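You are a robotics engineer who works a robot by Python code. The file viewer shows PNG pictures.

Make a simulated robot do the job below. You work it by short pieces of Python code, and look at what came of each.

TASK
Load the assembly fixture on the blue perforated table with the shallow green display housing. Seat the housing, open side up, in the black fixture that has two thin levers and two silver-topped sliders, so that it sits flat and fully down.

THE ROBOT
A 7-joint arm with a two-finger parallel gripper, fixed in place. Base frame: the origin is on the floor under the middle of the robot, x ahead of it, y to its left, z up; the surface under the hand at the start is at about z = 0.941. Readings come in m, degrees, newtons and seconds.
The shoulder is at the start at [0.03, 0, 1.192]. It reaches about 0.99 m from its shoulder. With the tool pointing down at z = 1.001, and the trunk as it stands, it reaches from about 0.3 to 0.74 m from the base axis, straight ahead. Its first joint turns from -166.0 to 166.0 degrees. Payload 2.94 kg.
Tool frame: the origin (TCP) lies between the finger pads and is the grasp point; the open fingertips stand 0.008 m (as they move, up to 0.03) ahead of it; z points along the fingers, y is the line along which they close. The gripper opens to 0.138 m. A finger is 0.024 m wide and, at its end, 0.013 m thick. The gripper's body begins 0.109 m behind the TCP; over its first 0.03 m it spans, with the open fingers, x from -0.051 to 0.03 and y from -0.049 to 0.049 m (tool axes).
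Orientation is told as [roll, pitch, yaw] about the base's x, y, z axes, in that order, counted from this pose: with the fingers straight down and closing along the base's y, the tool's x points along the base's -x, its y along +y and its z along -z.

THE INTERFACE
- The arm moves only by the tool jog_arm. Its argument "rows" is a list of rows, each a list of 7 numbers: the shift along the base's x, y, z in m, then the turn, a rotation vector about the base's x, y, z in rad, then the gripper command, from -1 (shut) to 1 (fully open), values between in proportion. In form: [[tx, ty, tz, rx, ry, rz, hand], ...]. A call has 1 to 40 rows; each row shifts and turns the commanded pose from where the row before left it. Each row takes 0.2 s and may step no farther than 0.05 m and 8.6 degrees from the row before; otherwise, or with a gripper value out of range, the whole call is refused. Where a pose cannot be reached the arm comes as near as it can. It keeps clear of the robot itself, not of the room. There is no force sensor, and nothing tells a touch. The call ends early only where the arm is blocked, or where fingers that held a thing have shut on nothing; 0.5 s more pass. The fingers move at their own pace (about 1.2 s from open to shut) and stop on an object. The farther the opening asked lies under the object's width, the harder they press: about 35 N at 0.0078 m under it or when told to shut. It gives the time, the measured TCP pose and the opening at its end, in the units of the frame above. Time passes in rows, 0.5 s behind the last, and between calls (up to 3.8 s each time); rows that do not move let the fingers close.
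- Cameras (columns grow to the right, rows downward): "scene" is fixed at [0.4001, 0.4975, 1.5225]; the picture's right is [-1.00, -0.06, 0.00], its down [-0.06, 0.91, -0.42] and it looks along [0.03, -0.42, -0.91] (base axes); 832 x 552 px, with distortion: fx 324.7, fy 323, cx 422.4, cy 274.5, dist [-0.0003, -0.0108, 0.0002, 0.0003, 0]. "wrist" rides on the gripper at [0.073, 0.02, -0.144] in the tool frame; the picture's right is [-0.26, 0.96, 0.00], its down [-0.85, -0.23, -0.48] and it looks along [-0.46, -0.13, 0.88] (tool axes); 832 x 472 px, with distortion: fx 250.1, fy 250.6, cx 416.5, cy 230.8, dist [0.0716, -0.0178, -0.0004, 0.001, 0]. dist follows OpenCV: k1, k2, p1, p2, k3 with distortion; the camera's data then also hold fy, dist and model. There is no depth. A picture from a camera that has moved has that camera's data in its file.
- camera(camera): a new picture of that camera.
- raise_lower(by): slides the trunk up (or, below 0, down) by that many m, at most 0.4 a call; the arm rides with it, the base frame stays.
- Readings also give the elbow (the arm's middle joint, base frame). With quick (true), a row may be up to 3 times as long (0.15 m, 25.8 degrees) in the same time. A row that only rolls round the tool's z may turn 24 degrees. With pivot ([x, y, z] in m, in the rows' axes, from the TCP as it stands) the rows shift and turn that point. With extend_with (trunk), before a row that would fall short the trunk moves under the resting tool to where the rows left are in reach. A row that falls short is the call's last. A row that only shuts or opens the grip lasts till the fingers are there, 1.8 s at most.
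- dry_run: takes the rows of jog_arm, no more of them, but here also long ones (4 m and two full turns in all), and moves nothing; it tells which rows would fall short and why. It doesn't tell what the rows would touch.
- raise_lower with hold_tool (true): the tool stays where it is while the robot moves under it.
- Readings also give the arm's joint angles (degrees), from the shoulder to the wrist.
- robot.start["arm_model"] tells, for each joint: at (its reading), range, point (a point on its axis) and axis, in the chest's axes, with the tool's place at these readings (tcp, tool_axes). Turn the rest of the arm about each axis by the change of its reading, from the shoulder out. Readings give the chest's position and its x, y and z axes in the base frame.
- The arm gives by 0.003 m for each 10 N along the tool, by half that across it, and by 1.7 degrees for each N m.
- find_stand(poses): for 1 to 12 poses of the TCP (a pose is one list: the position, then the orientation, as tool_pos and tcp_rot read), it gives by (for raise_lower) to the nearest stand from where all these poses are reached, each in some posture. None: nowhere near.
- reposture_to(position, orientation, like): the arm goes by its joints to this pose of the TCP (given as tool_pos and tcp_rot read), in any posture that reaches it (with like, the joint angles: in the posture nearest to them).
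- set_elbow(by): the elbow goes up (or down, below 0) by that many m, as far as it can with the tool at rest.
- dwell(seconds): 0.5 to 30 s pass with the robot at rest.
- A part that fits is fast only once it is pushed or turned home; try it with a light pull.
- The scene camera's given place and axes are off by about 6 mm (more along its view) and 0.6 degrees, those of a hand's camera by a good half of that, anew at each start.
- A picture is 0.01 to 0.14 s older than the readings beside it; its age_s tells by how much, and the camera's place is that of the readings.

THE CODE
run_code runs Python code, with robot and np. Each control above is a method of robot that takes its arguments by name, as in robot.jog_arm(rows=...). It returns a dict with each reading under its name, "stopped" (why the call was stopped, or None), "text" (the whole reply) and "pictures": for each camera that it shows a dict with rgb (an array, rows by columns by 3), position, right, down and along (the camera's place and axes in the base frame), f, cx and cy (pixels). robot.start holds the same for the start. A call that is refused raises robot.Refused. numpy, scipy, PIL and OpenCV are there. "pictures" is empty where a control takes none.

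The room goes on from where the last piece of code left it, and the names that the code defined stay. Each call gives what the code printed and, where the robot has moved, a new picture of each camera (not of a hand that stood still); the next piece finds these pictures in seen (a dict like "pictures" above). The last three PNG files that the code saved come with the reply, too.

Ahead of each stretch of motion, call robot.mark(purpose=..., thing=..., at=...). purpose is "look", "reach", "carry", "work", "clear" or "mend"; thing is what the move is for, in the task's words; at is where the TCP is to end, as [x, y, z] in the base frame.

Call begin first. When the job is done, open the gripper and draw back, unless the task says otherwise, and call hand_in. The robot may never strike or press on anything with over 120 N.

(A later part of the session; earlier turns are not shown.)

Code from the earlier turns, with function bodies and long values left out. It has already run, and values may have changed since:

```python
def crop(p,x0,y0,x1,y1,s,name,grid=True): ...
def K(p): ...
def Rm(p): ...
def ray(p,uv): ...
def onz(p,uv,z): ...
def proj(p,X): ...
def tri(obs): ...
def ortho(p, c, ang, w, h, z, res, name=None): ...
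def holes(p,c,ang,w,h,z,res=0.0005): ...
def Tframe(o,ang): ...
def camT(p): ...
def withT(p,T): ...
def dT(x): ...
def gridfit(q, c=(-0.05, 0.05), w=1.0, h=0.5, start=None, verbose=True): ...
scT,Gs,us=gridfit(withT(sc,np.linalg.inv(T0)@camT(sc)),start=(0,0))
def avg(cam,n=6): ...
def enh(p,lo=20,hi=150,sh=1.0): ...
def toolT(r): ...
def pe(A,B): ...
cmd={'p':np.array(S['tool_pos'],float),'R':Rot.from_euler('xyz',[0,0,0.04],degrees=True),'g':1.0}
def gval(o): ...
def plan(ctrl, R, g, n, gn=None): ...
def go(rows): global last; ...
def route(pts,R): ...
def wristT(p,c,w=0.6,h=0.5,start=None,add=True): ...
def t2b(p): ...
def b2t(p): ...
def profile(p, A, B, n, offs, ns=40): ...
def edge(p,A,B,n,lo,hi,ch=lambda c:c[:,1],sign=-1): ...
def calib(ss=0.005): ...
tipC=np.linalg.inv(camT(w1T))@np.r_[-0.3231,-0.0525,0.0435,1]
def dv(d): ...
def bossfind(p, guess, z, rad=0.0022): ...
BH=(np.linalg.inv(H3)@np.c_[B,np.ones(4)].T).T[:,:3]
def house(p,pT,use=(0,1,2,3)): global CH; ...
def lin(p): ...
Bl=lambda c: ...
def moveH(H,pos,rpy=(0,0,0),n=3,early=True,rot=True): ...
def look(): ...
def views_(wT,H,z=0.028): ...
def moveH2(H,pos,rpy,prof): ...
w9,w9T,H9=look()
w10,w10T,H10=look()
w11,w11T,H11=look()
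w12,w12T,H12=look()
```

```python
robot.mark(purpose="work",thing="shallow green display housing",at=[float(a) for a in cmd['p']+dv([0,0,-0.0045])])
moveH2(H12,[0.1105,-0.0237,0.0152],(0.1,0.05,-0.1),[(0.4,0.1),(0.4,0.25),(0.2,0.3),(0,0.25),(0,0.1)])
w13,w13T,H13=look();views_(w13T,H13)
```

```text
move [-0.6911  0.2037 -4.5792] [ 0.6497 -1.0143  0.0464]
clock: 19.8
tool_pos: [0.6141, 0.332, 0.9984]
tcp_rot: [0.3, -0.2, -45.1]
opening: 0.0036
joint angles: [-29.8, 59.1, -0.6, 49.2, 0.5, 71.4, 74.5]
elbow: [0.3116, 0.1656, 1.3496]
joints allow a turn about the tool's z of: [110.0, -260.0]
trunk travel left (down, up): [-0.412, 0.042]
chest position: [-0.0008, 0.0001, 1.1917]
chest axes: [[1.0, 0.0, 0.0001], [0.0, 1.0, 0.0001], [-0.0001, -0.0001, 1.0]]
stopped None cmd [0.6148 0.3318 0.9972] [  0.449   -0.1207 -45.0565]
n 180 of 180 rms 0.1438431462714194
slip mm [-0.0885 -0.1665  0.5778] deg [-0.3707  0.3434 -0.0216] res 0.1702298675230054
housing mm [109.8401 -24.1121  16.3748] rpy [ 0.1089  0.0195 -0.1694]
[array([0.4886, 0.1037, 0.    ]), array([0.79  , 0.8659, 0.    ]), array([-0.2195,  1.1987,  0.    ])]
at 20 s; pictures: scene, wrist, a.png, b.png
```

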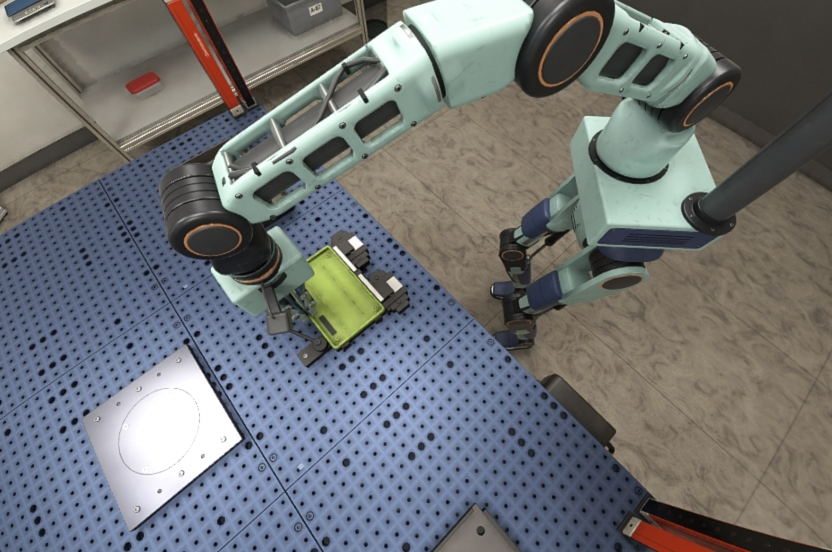

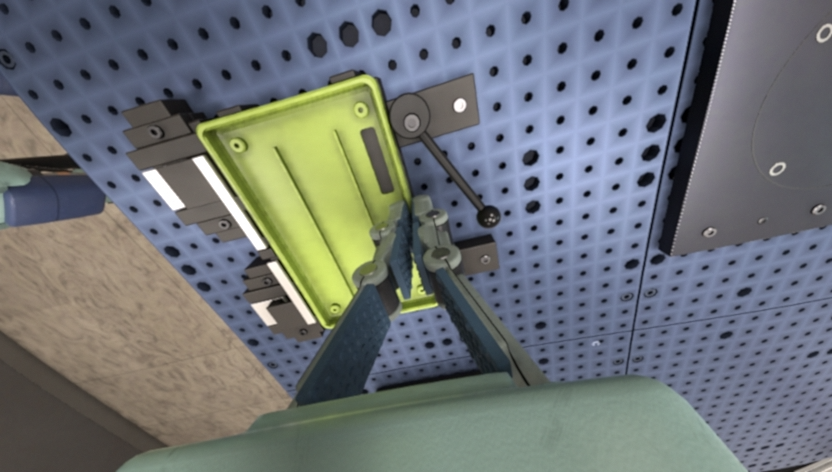

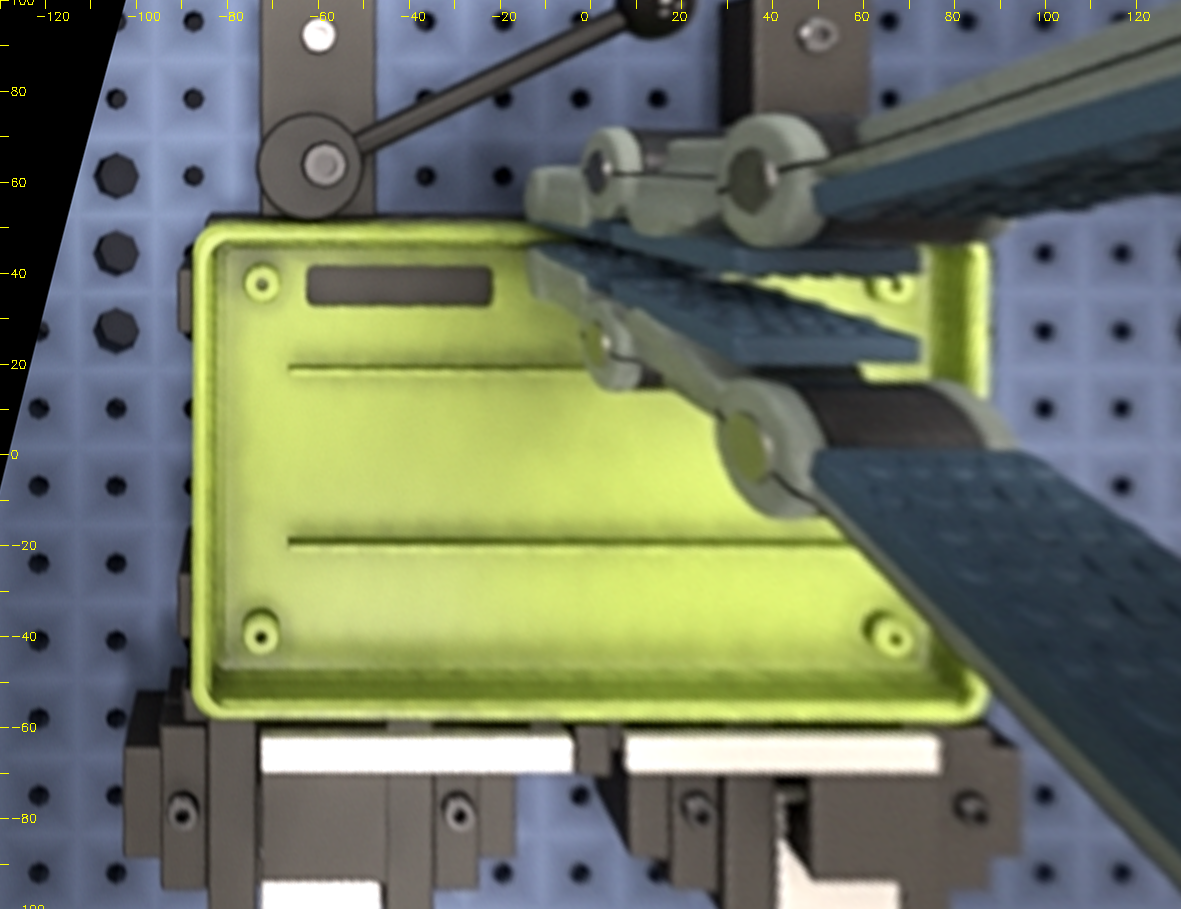

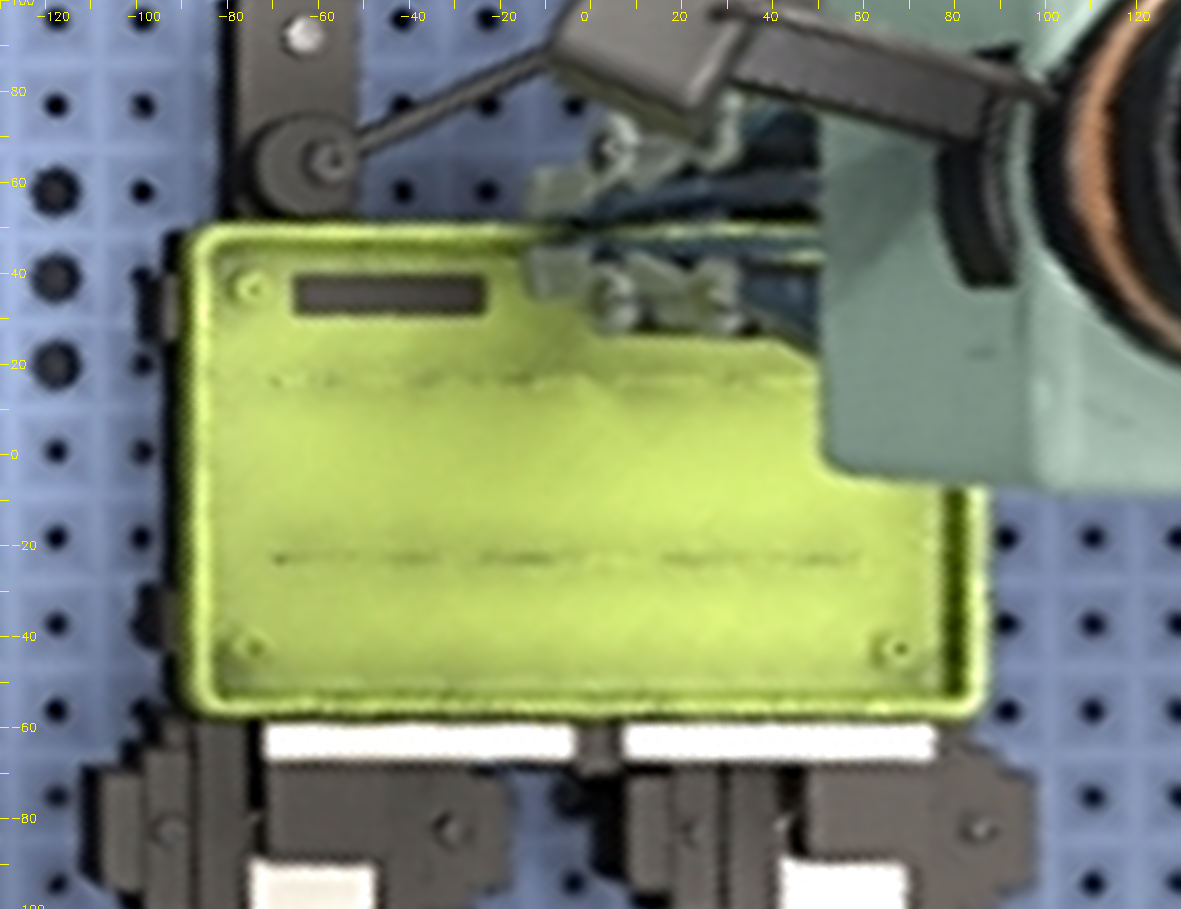

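```python
robot.mark(purpose="work",thing="shallow green display housing",at=[float(a) for a in cmd['p']+dv([0,0,-0.004])])
go([[0,0,-0.002,0,0,0,-1],[0,0,-0.002,0,0,0,-1]])
w14,w14T,H14=look();print('tip',camT(w13T)@tipC,camT(w14T)@tipC)
```

```text
clock: 20.4
tool_pos: [0.6141, 0.3322, 0.9983]
tcp_rot: [0.7, -0.1, -45.1]
opening: 0.0036
joint angles: [-29.8, 59.2, -0.6, 49.0, 0.6, 71.3, 74.5]
elbow: [0.3133, 0.1635, 1.3457]
joints allow a turn about the tool's z of: [110.0, -260.0]
trunk travel left (down, up): [-0.412, 0.042]
chest position: [-0.0015, -0.0004, 1.1918]
chest axes: [[1.0, 0.0, 0.0009], [0.0, 1.0, 0.0007], [-0.0009, -0.0007, 1.0]]
stopped None cmd [0.6148 0.3318 0.9932] [  0.449   -0.1207 -45.0565]
n 182 of 183 rms 0.14216003679156206
slip mm [-0.0561 -0.1422  0.7767] deg [-0.5612  0.3812  0.0405] res 0.2073579890319479
housing mm [109.742  -23.7277  16.4157] rpy [ 0.0794  0.0374 -0.0977]
tip [0.1101 0.0286 0.02   1.    ] [0.11   0.0289 0.02   1.    ]
at 20 s; pictures: scene, wrist
```

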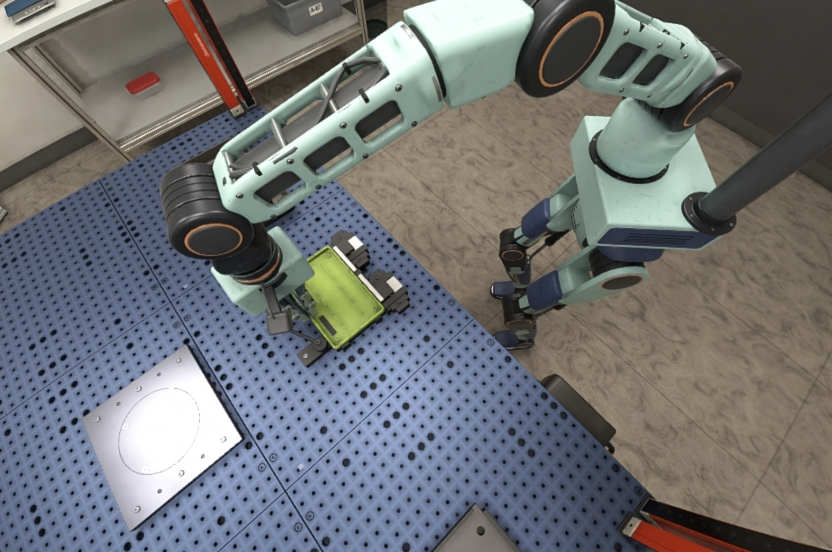

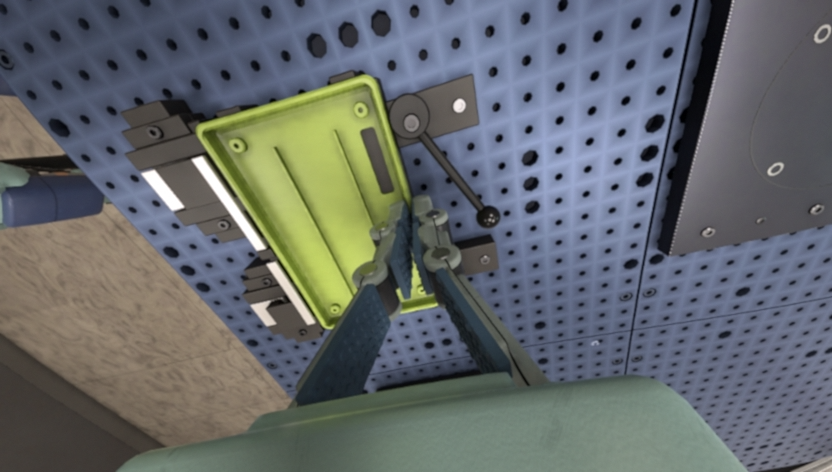

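```python
end=cmd['p']+dv([-0.03,-0.05,0.13])
robot.mark(purpose="clear",thing="shallow green display housing",at=[float(a) for a in end])
g1=gval(0.016)
r0=[[0,0,0.005,0,0,0,-1],[0,0,0,0,0,0,g1]]
keep=dict(cmd);cmd['p']=cmd['p']+[0,0,0.005];cmd['g']=g1
rows=plan([cmd['p']+[0,0,0.05],cmd['p']+[0,0,0.10],end],cmd['R'],g1,10)
cmd.update(keep)
h=0;g=g1
for r in rows:
    if h>0.06: g=min(1.0,g+0.4)
    h+=r[2];r[6]=g
print(np.array(rows))
dr=robot.dry_run(rows=r0+rows)['text'];print(dr)
if 'every row' in dr: go(r0+rows)
```

```text
[[-0.     -0.      0.0042  0.      0.      0.     -0.7681]
 [-0.0001 -0.      0.0114  0.      0.      0.     -0.7681]
 [-0.0005 -0.0001  0.0166  0.      0.      0.     -0.7681]
 [-0.0019 -0.0005  0.0196  0.      0.      0.     -0.7681]
 [-0.0046 -0.0011  0.0202  0.      0.      0.     -0.7681]
 [-0.0083 -0.0021  0.0185  0.      0.      0.     -0.3681]
 [-0.0119 -0.003   0.0151  0.      0.      0.      0.0319]
 [-0.0134 -0.0033  0.0108  0.      0.      0.      0.4319]
 [-0.0112 -0.0028  0.0064  0.      0.      0.      0.8319]
 [-0.0046 -0.0011  0.0021  0.      0.      0.      1.    ]]
every row is in reach
clock: 23.4
tool_pos: [0.5583, 0.3163, 1.125]
tcp_rot: [0.6, -0.2, -45.1]
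opening: 0.1377
joint angles: [-31.5, 41.5, -0.9, 60.9, 0.6, 76.9, 75.8]
elbow: [0.255, 0.1372, 1.4395]
joints allow a turn about the tool's z of: [110.0, -270.0]
trunk travel left (down, up): [-0.412, 0.042]
chest position: [-0.0008, 0.0002, 1.1916]
chest axes: [[1.0, 0.0, 0.0002], [0.0, 1.0, 0.0001], [-0.0002, -0.0001, 1.0]]
stopped None cmd [0.5583 0.3177 1.123 ] [  0.449   -0.1207 -45.0565]
at 23 s; pictures: scene, wrist
```

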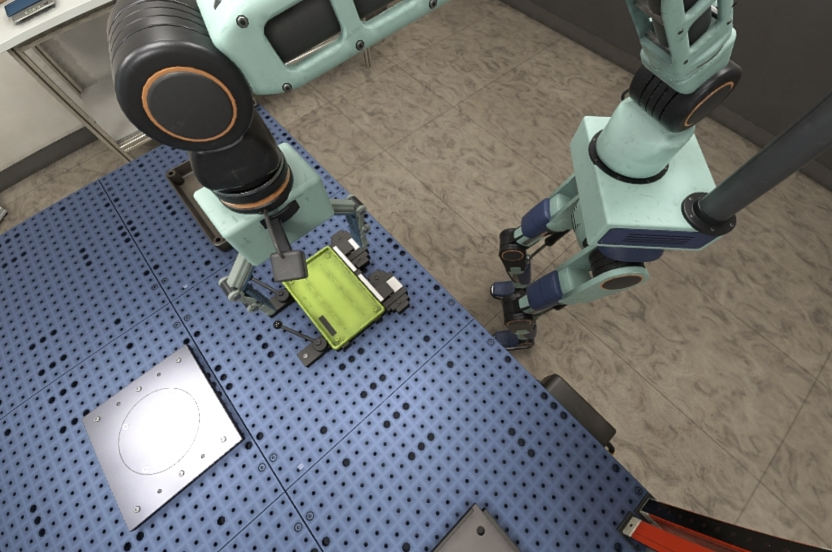

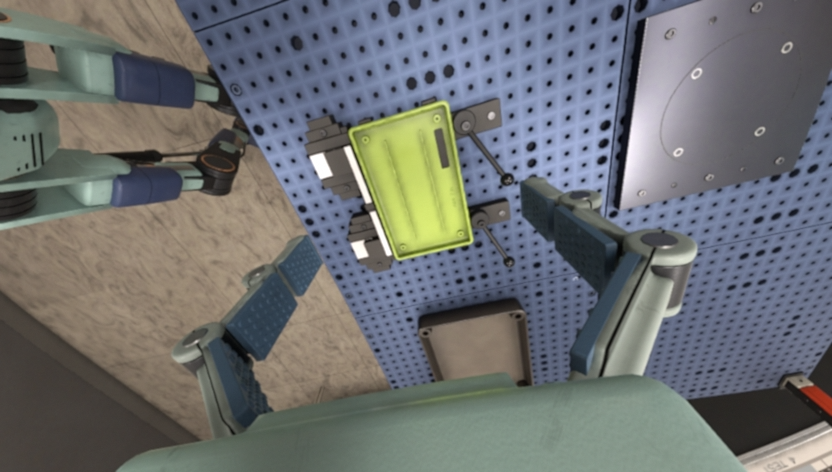

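```python
w15=avg('wrist',3);w15T=wristT(w15,(0.08,0.05),start=(-0.02,0.04),add=False)
CH=np.linalg.inv(H14)@camT(w15T);H15=house(w15,w15T)
s=avg('scene',3);sT=withT(s,camT(scT))
for b in BH:
    P=(H14@np.r_[b,1])[:3]
    X,e=tri([(q,proj(q,bossfind(q,P[:2],P[2]))[0]) for q in (sT,w15T)]);print('boss',X*1e3,'base z',round(X[2]*1e3-6,1))
views_(w15T,H15)
```

```text
n 230 of 231 rms 0.08372233222442993
slip mm [  27.8493   48.7738 -125.8588] deg [-0.4259  0.3867 -0.0089] res 0.033399733289201095
housing mm [109.6511 -23.0176  16.2168] rpy [ 0.1499 -0.0666 -0.1729]
boss [37.2062 17.0493 24.7274] base z 18.7
boss [ 37.1224 -62.6684  23.8484] base z 17.8
boss [156.9197  14.5416  64.3702] base z 58.4
boss [181.0102 -63.1218  23.4229] base z 17.4
[array([ 0.6381, -0.3865,  0.    ]), array([0.4673, 0.0916, 0.    ]), array([-0.151 ,  0.2222,  0.    ])]
at 23 s; pictures: a.png, b.png
```

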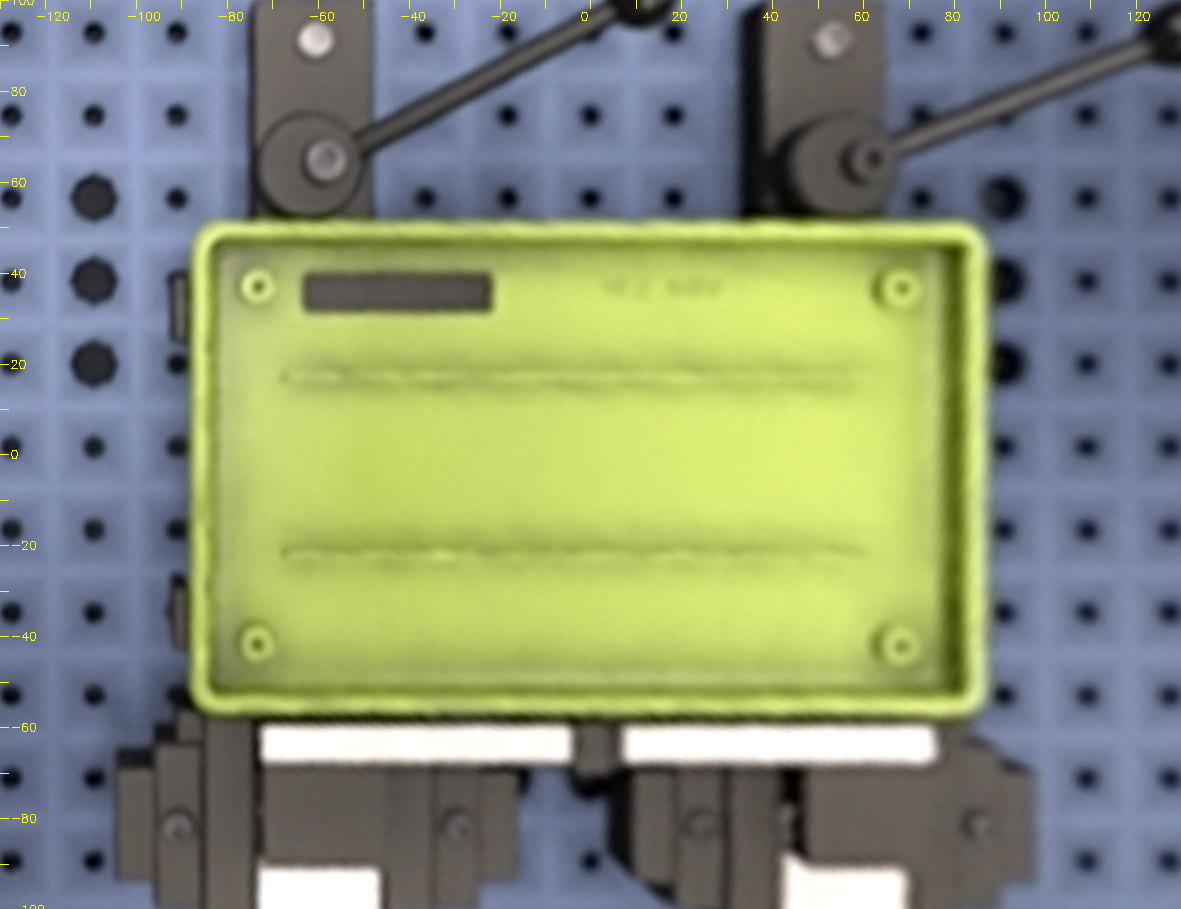

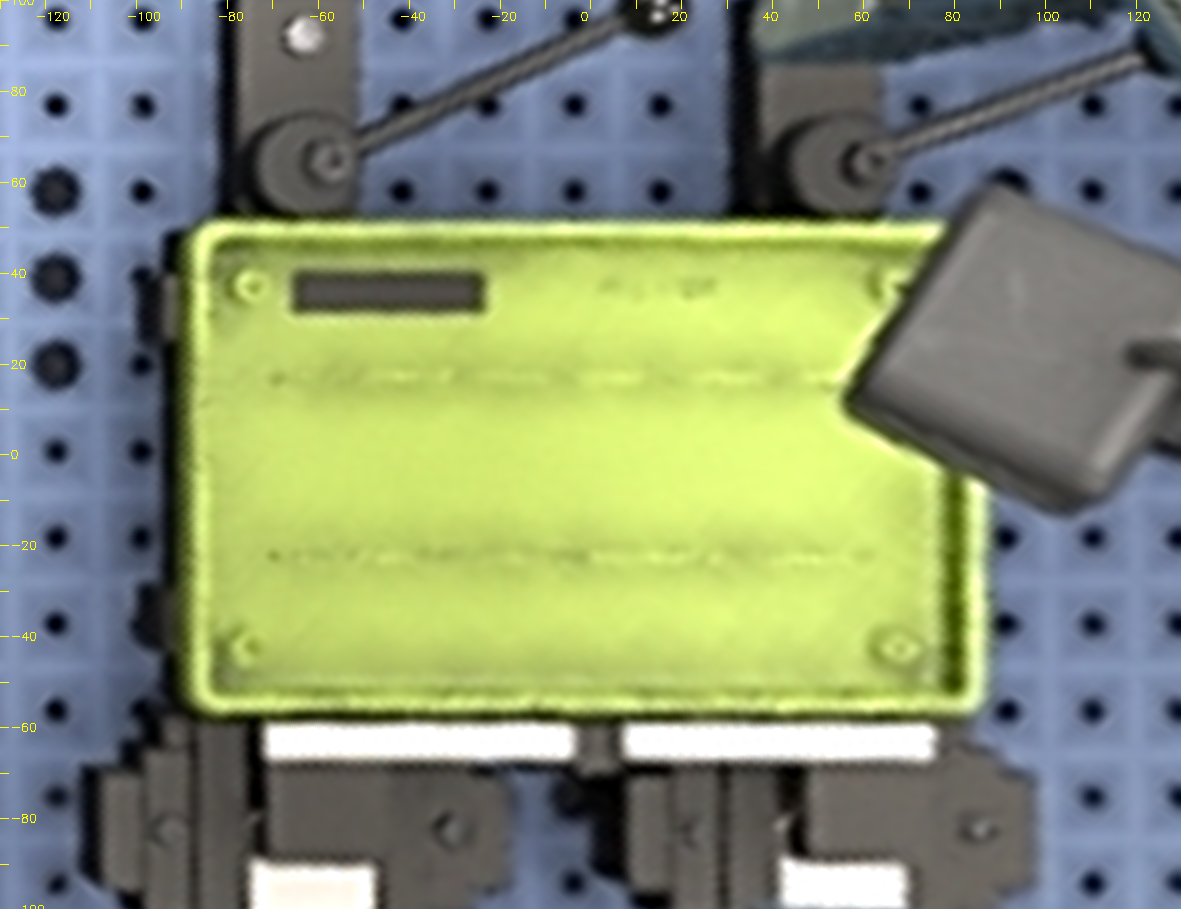

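Request:
hand_in()

```text
Handed in.
```

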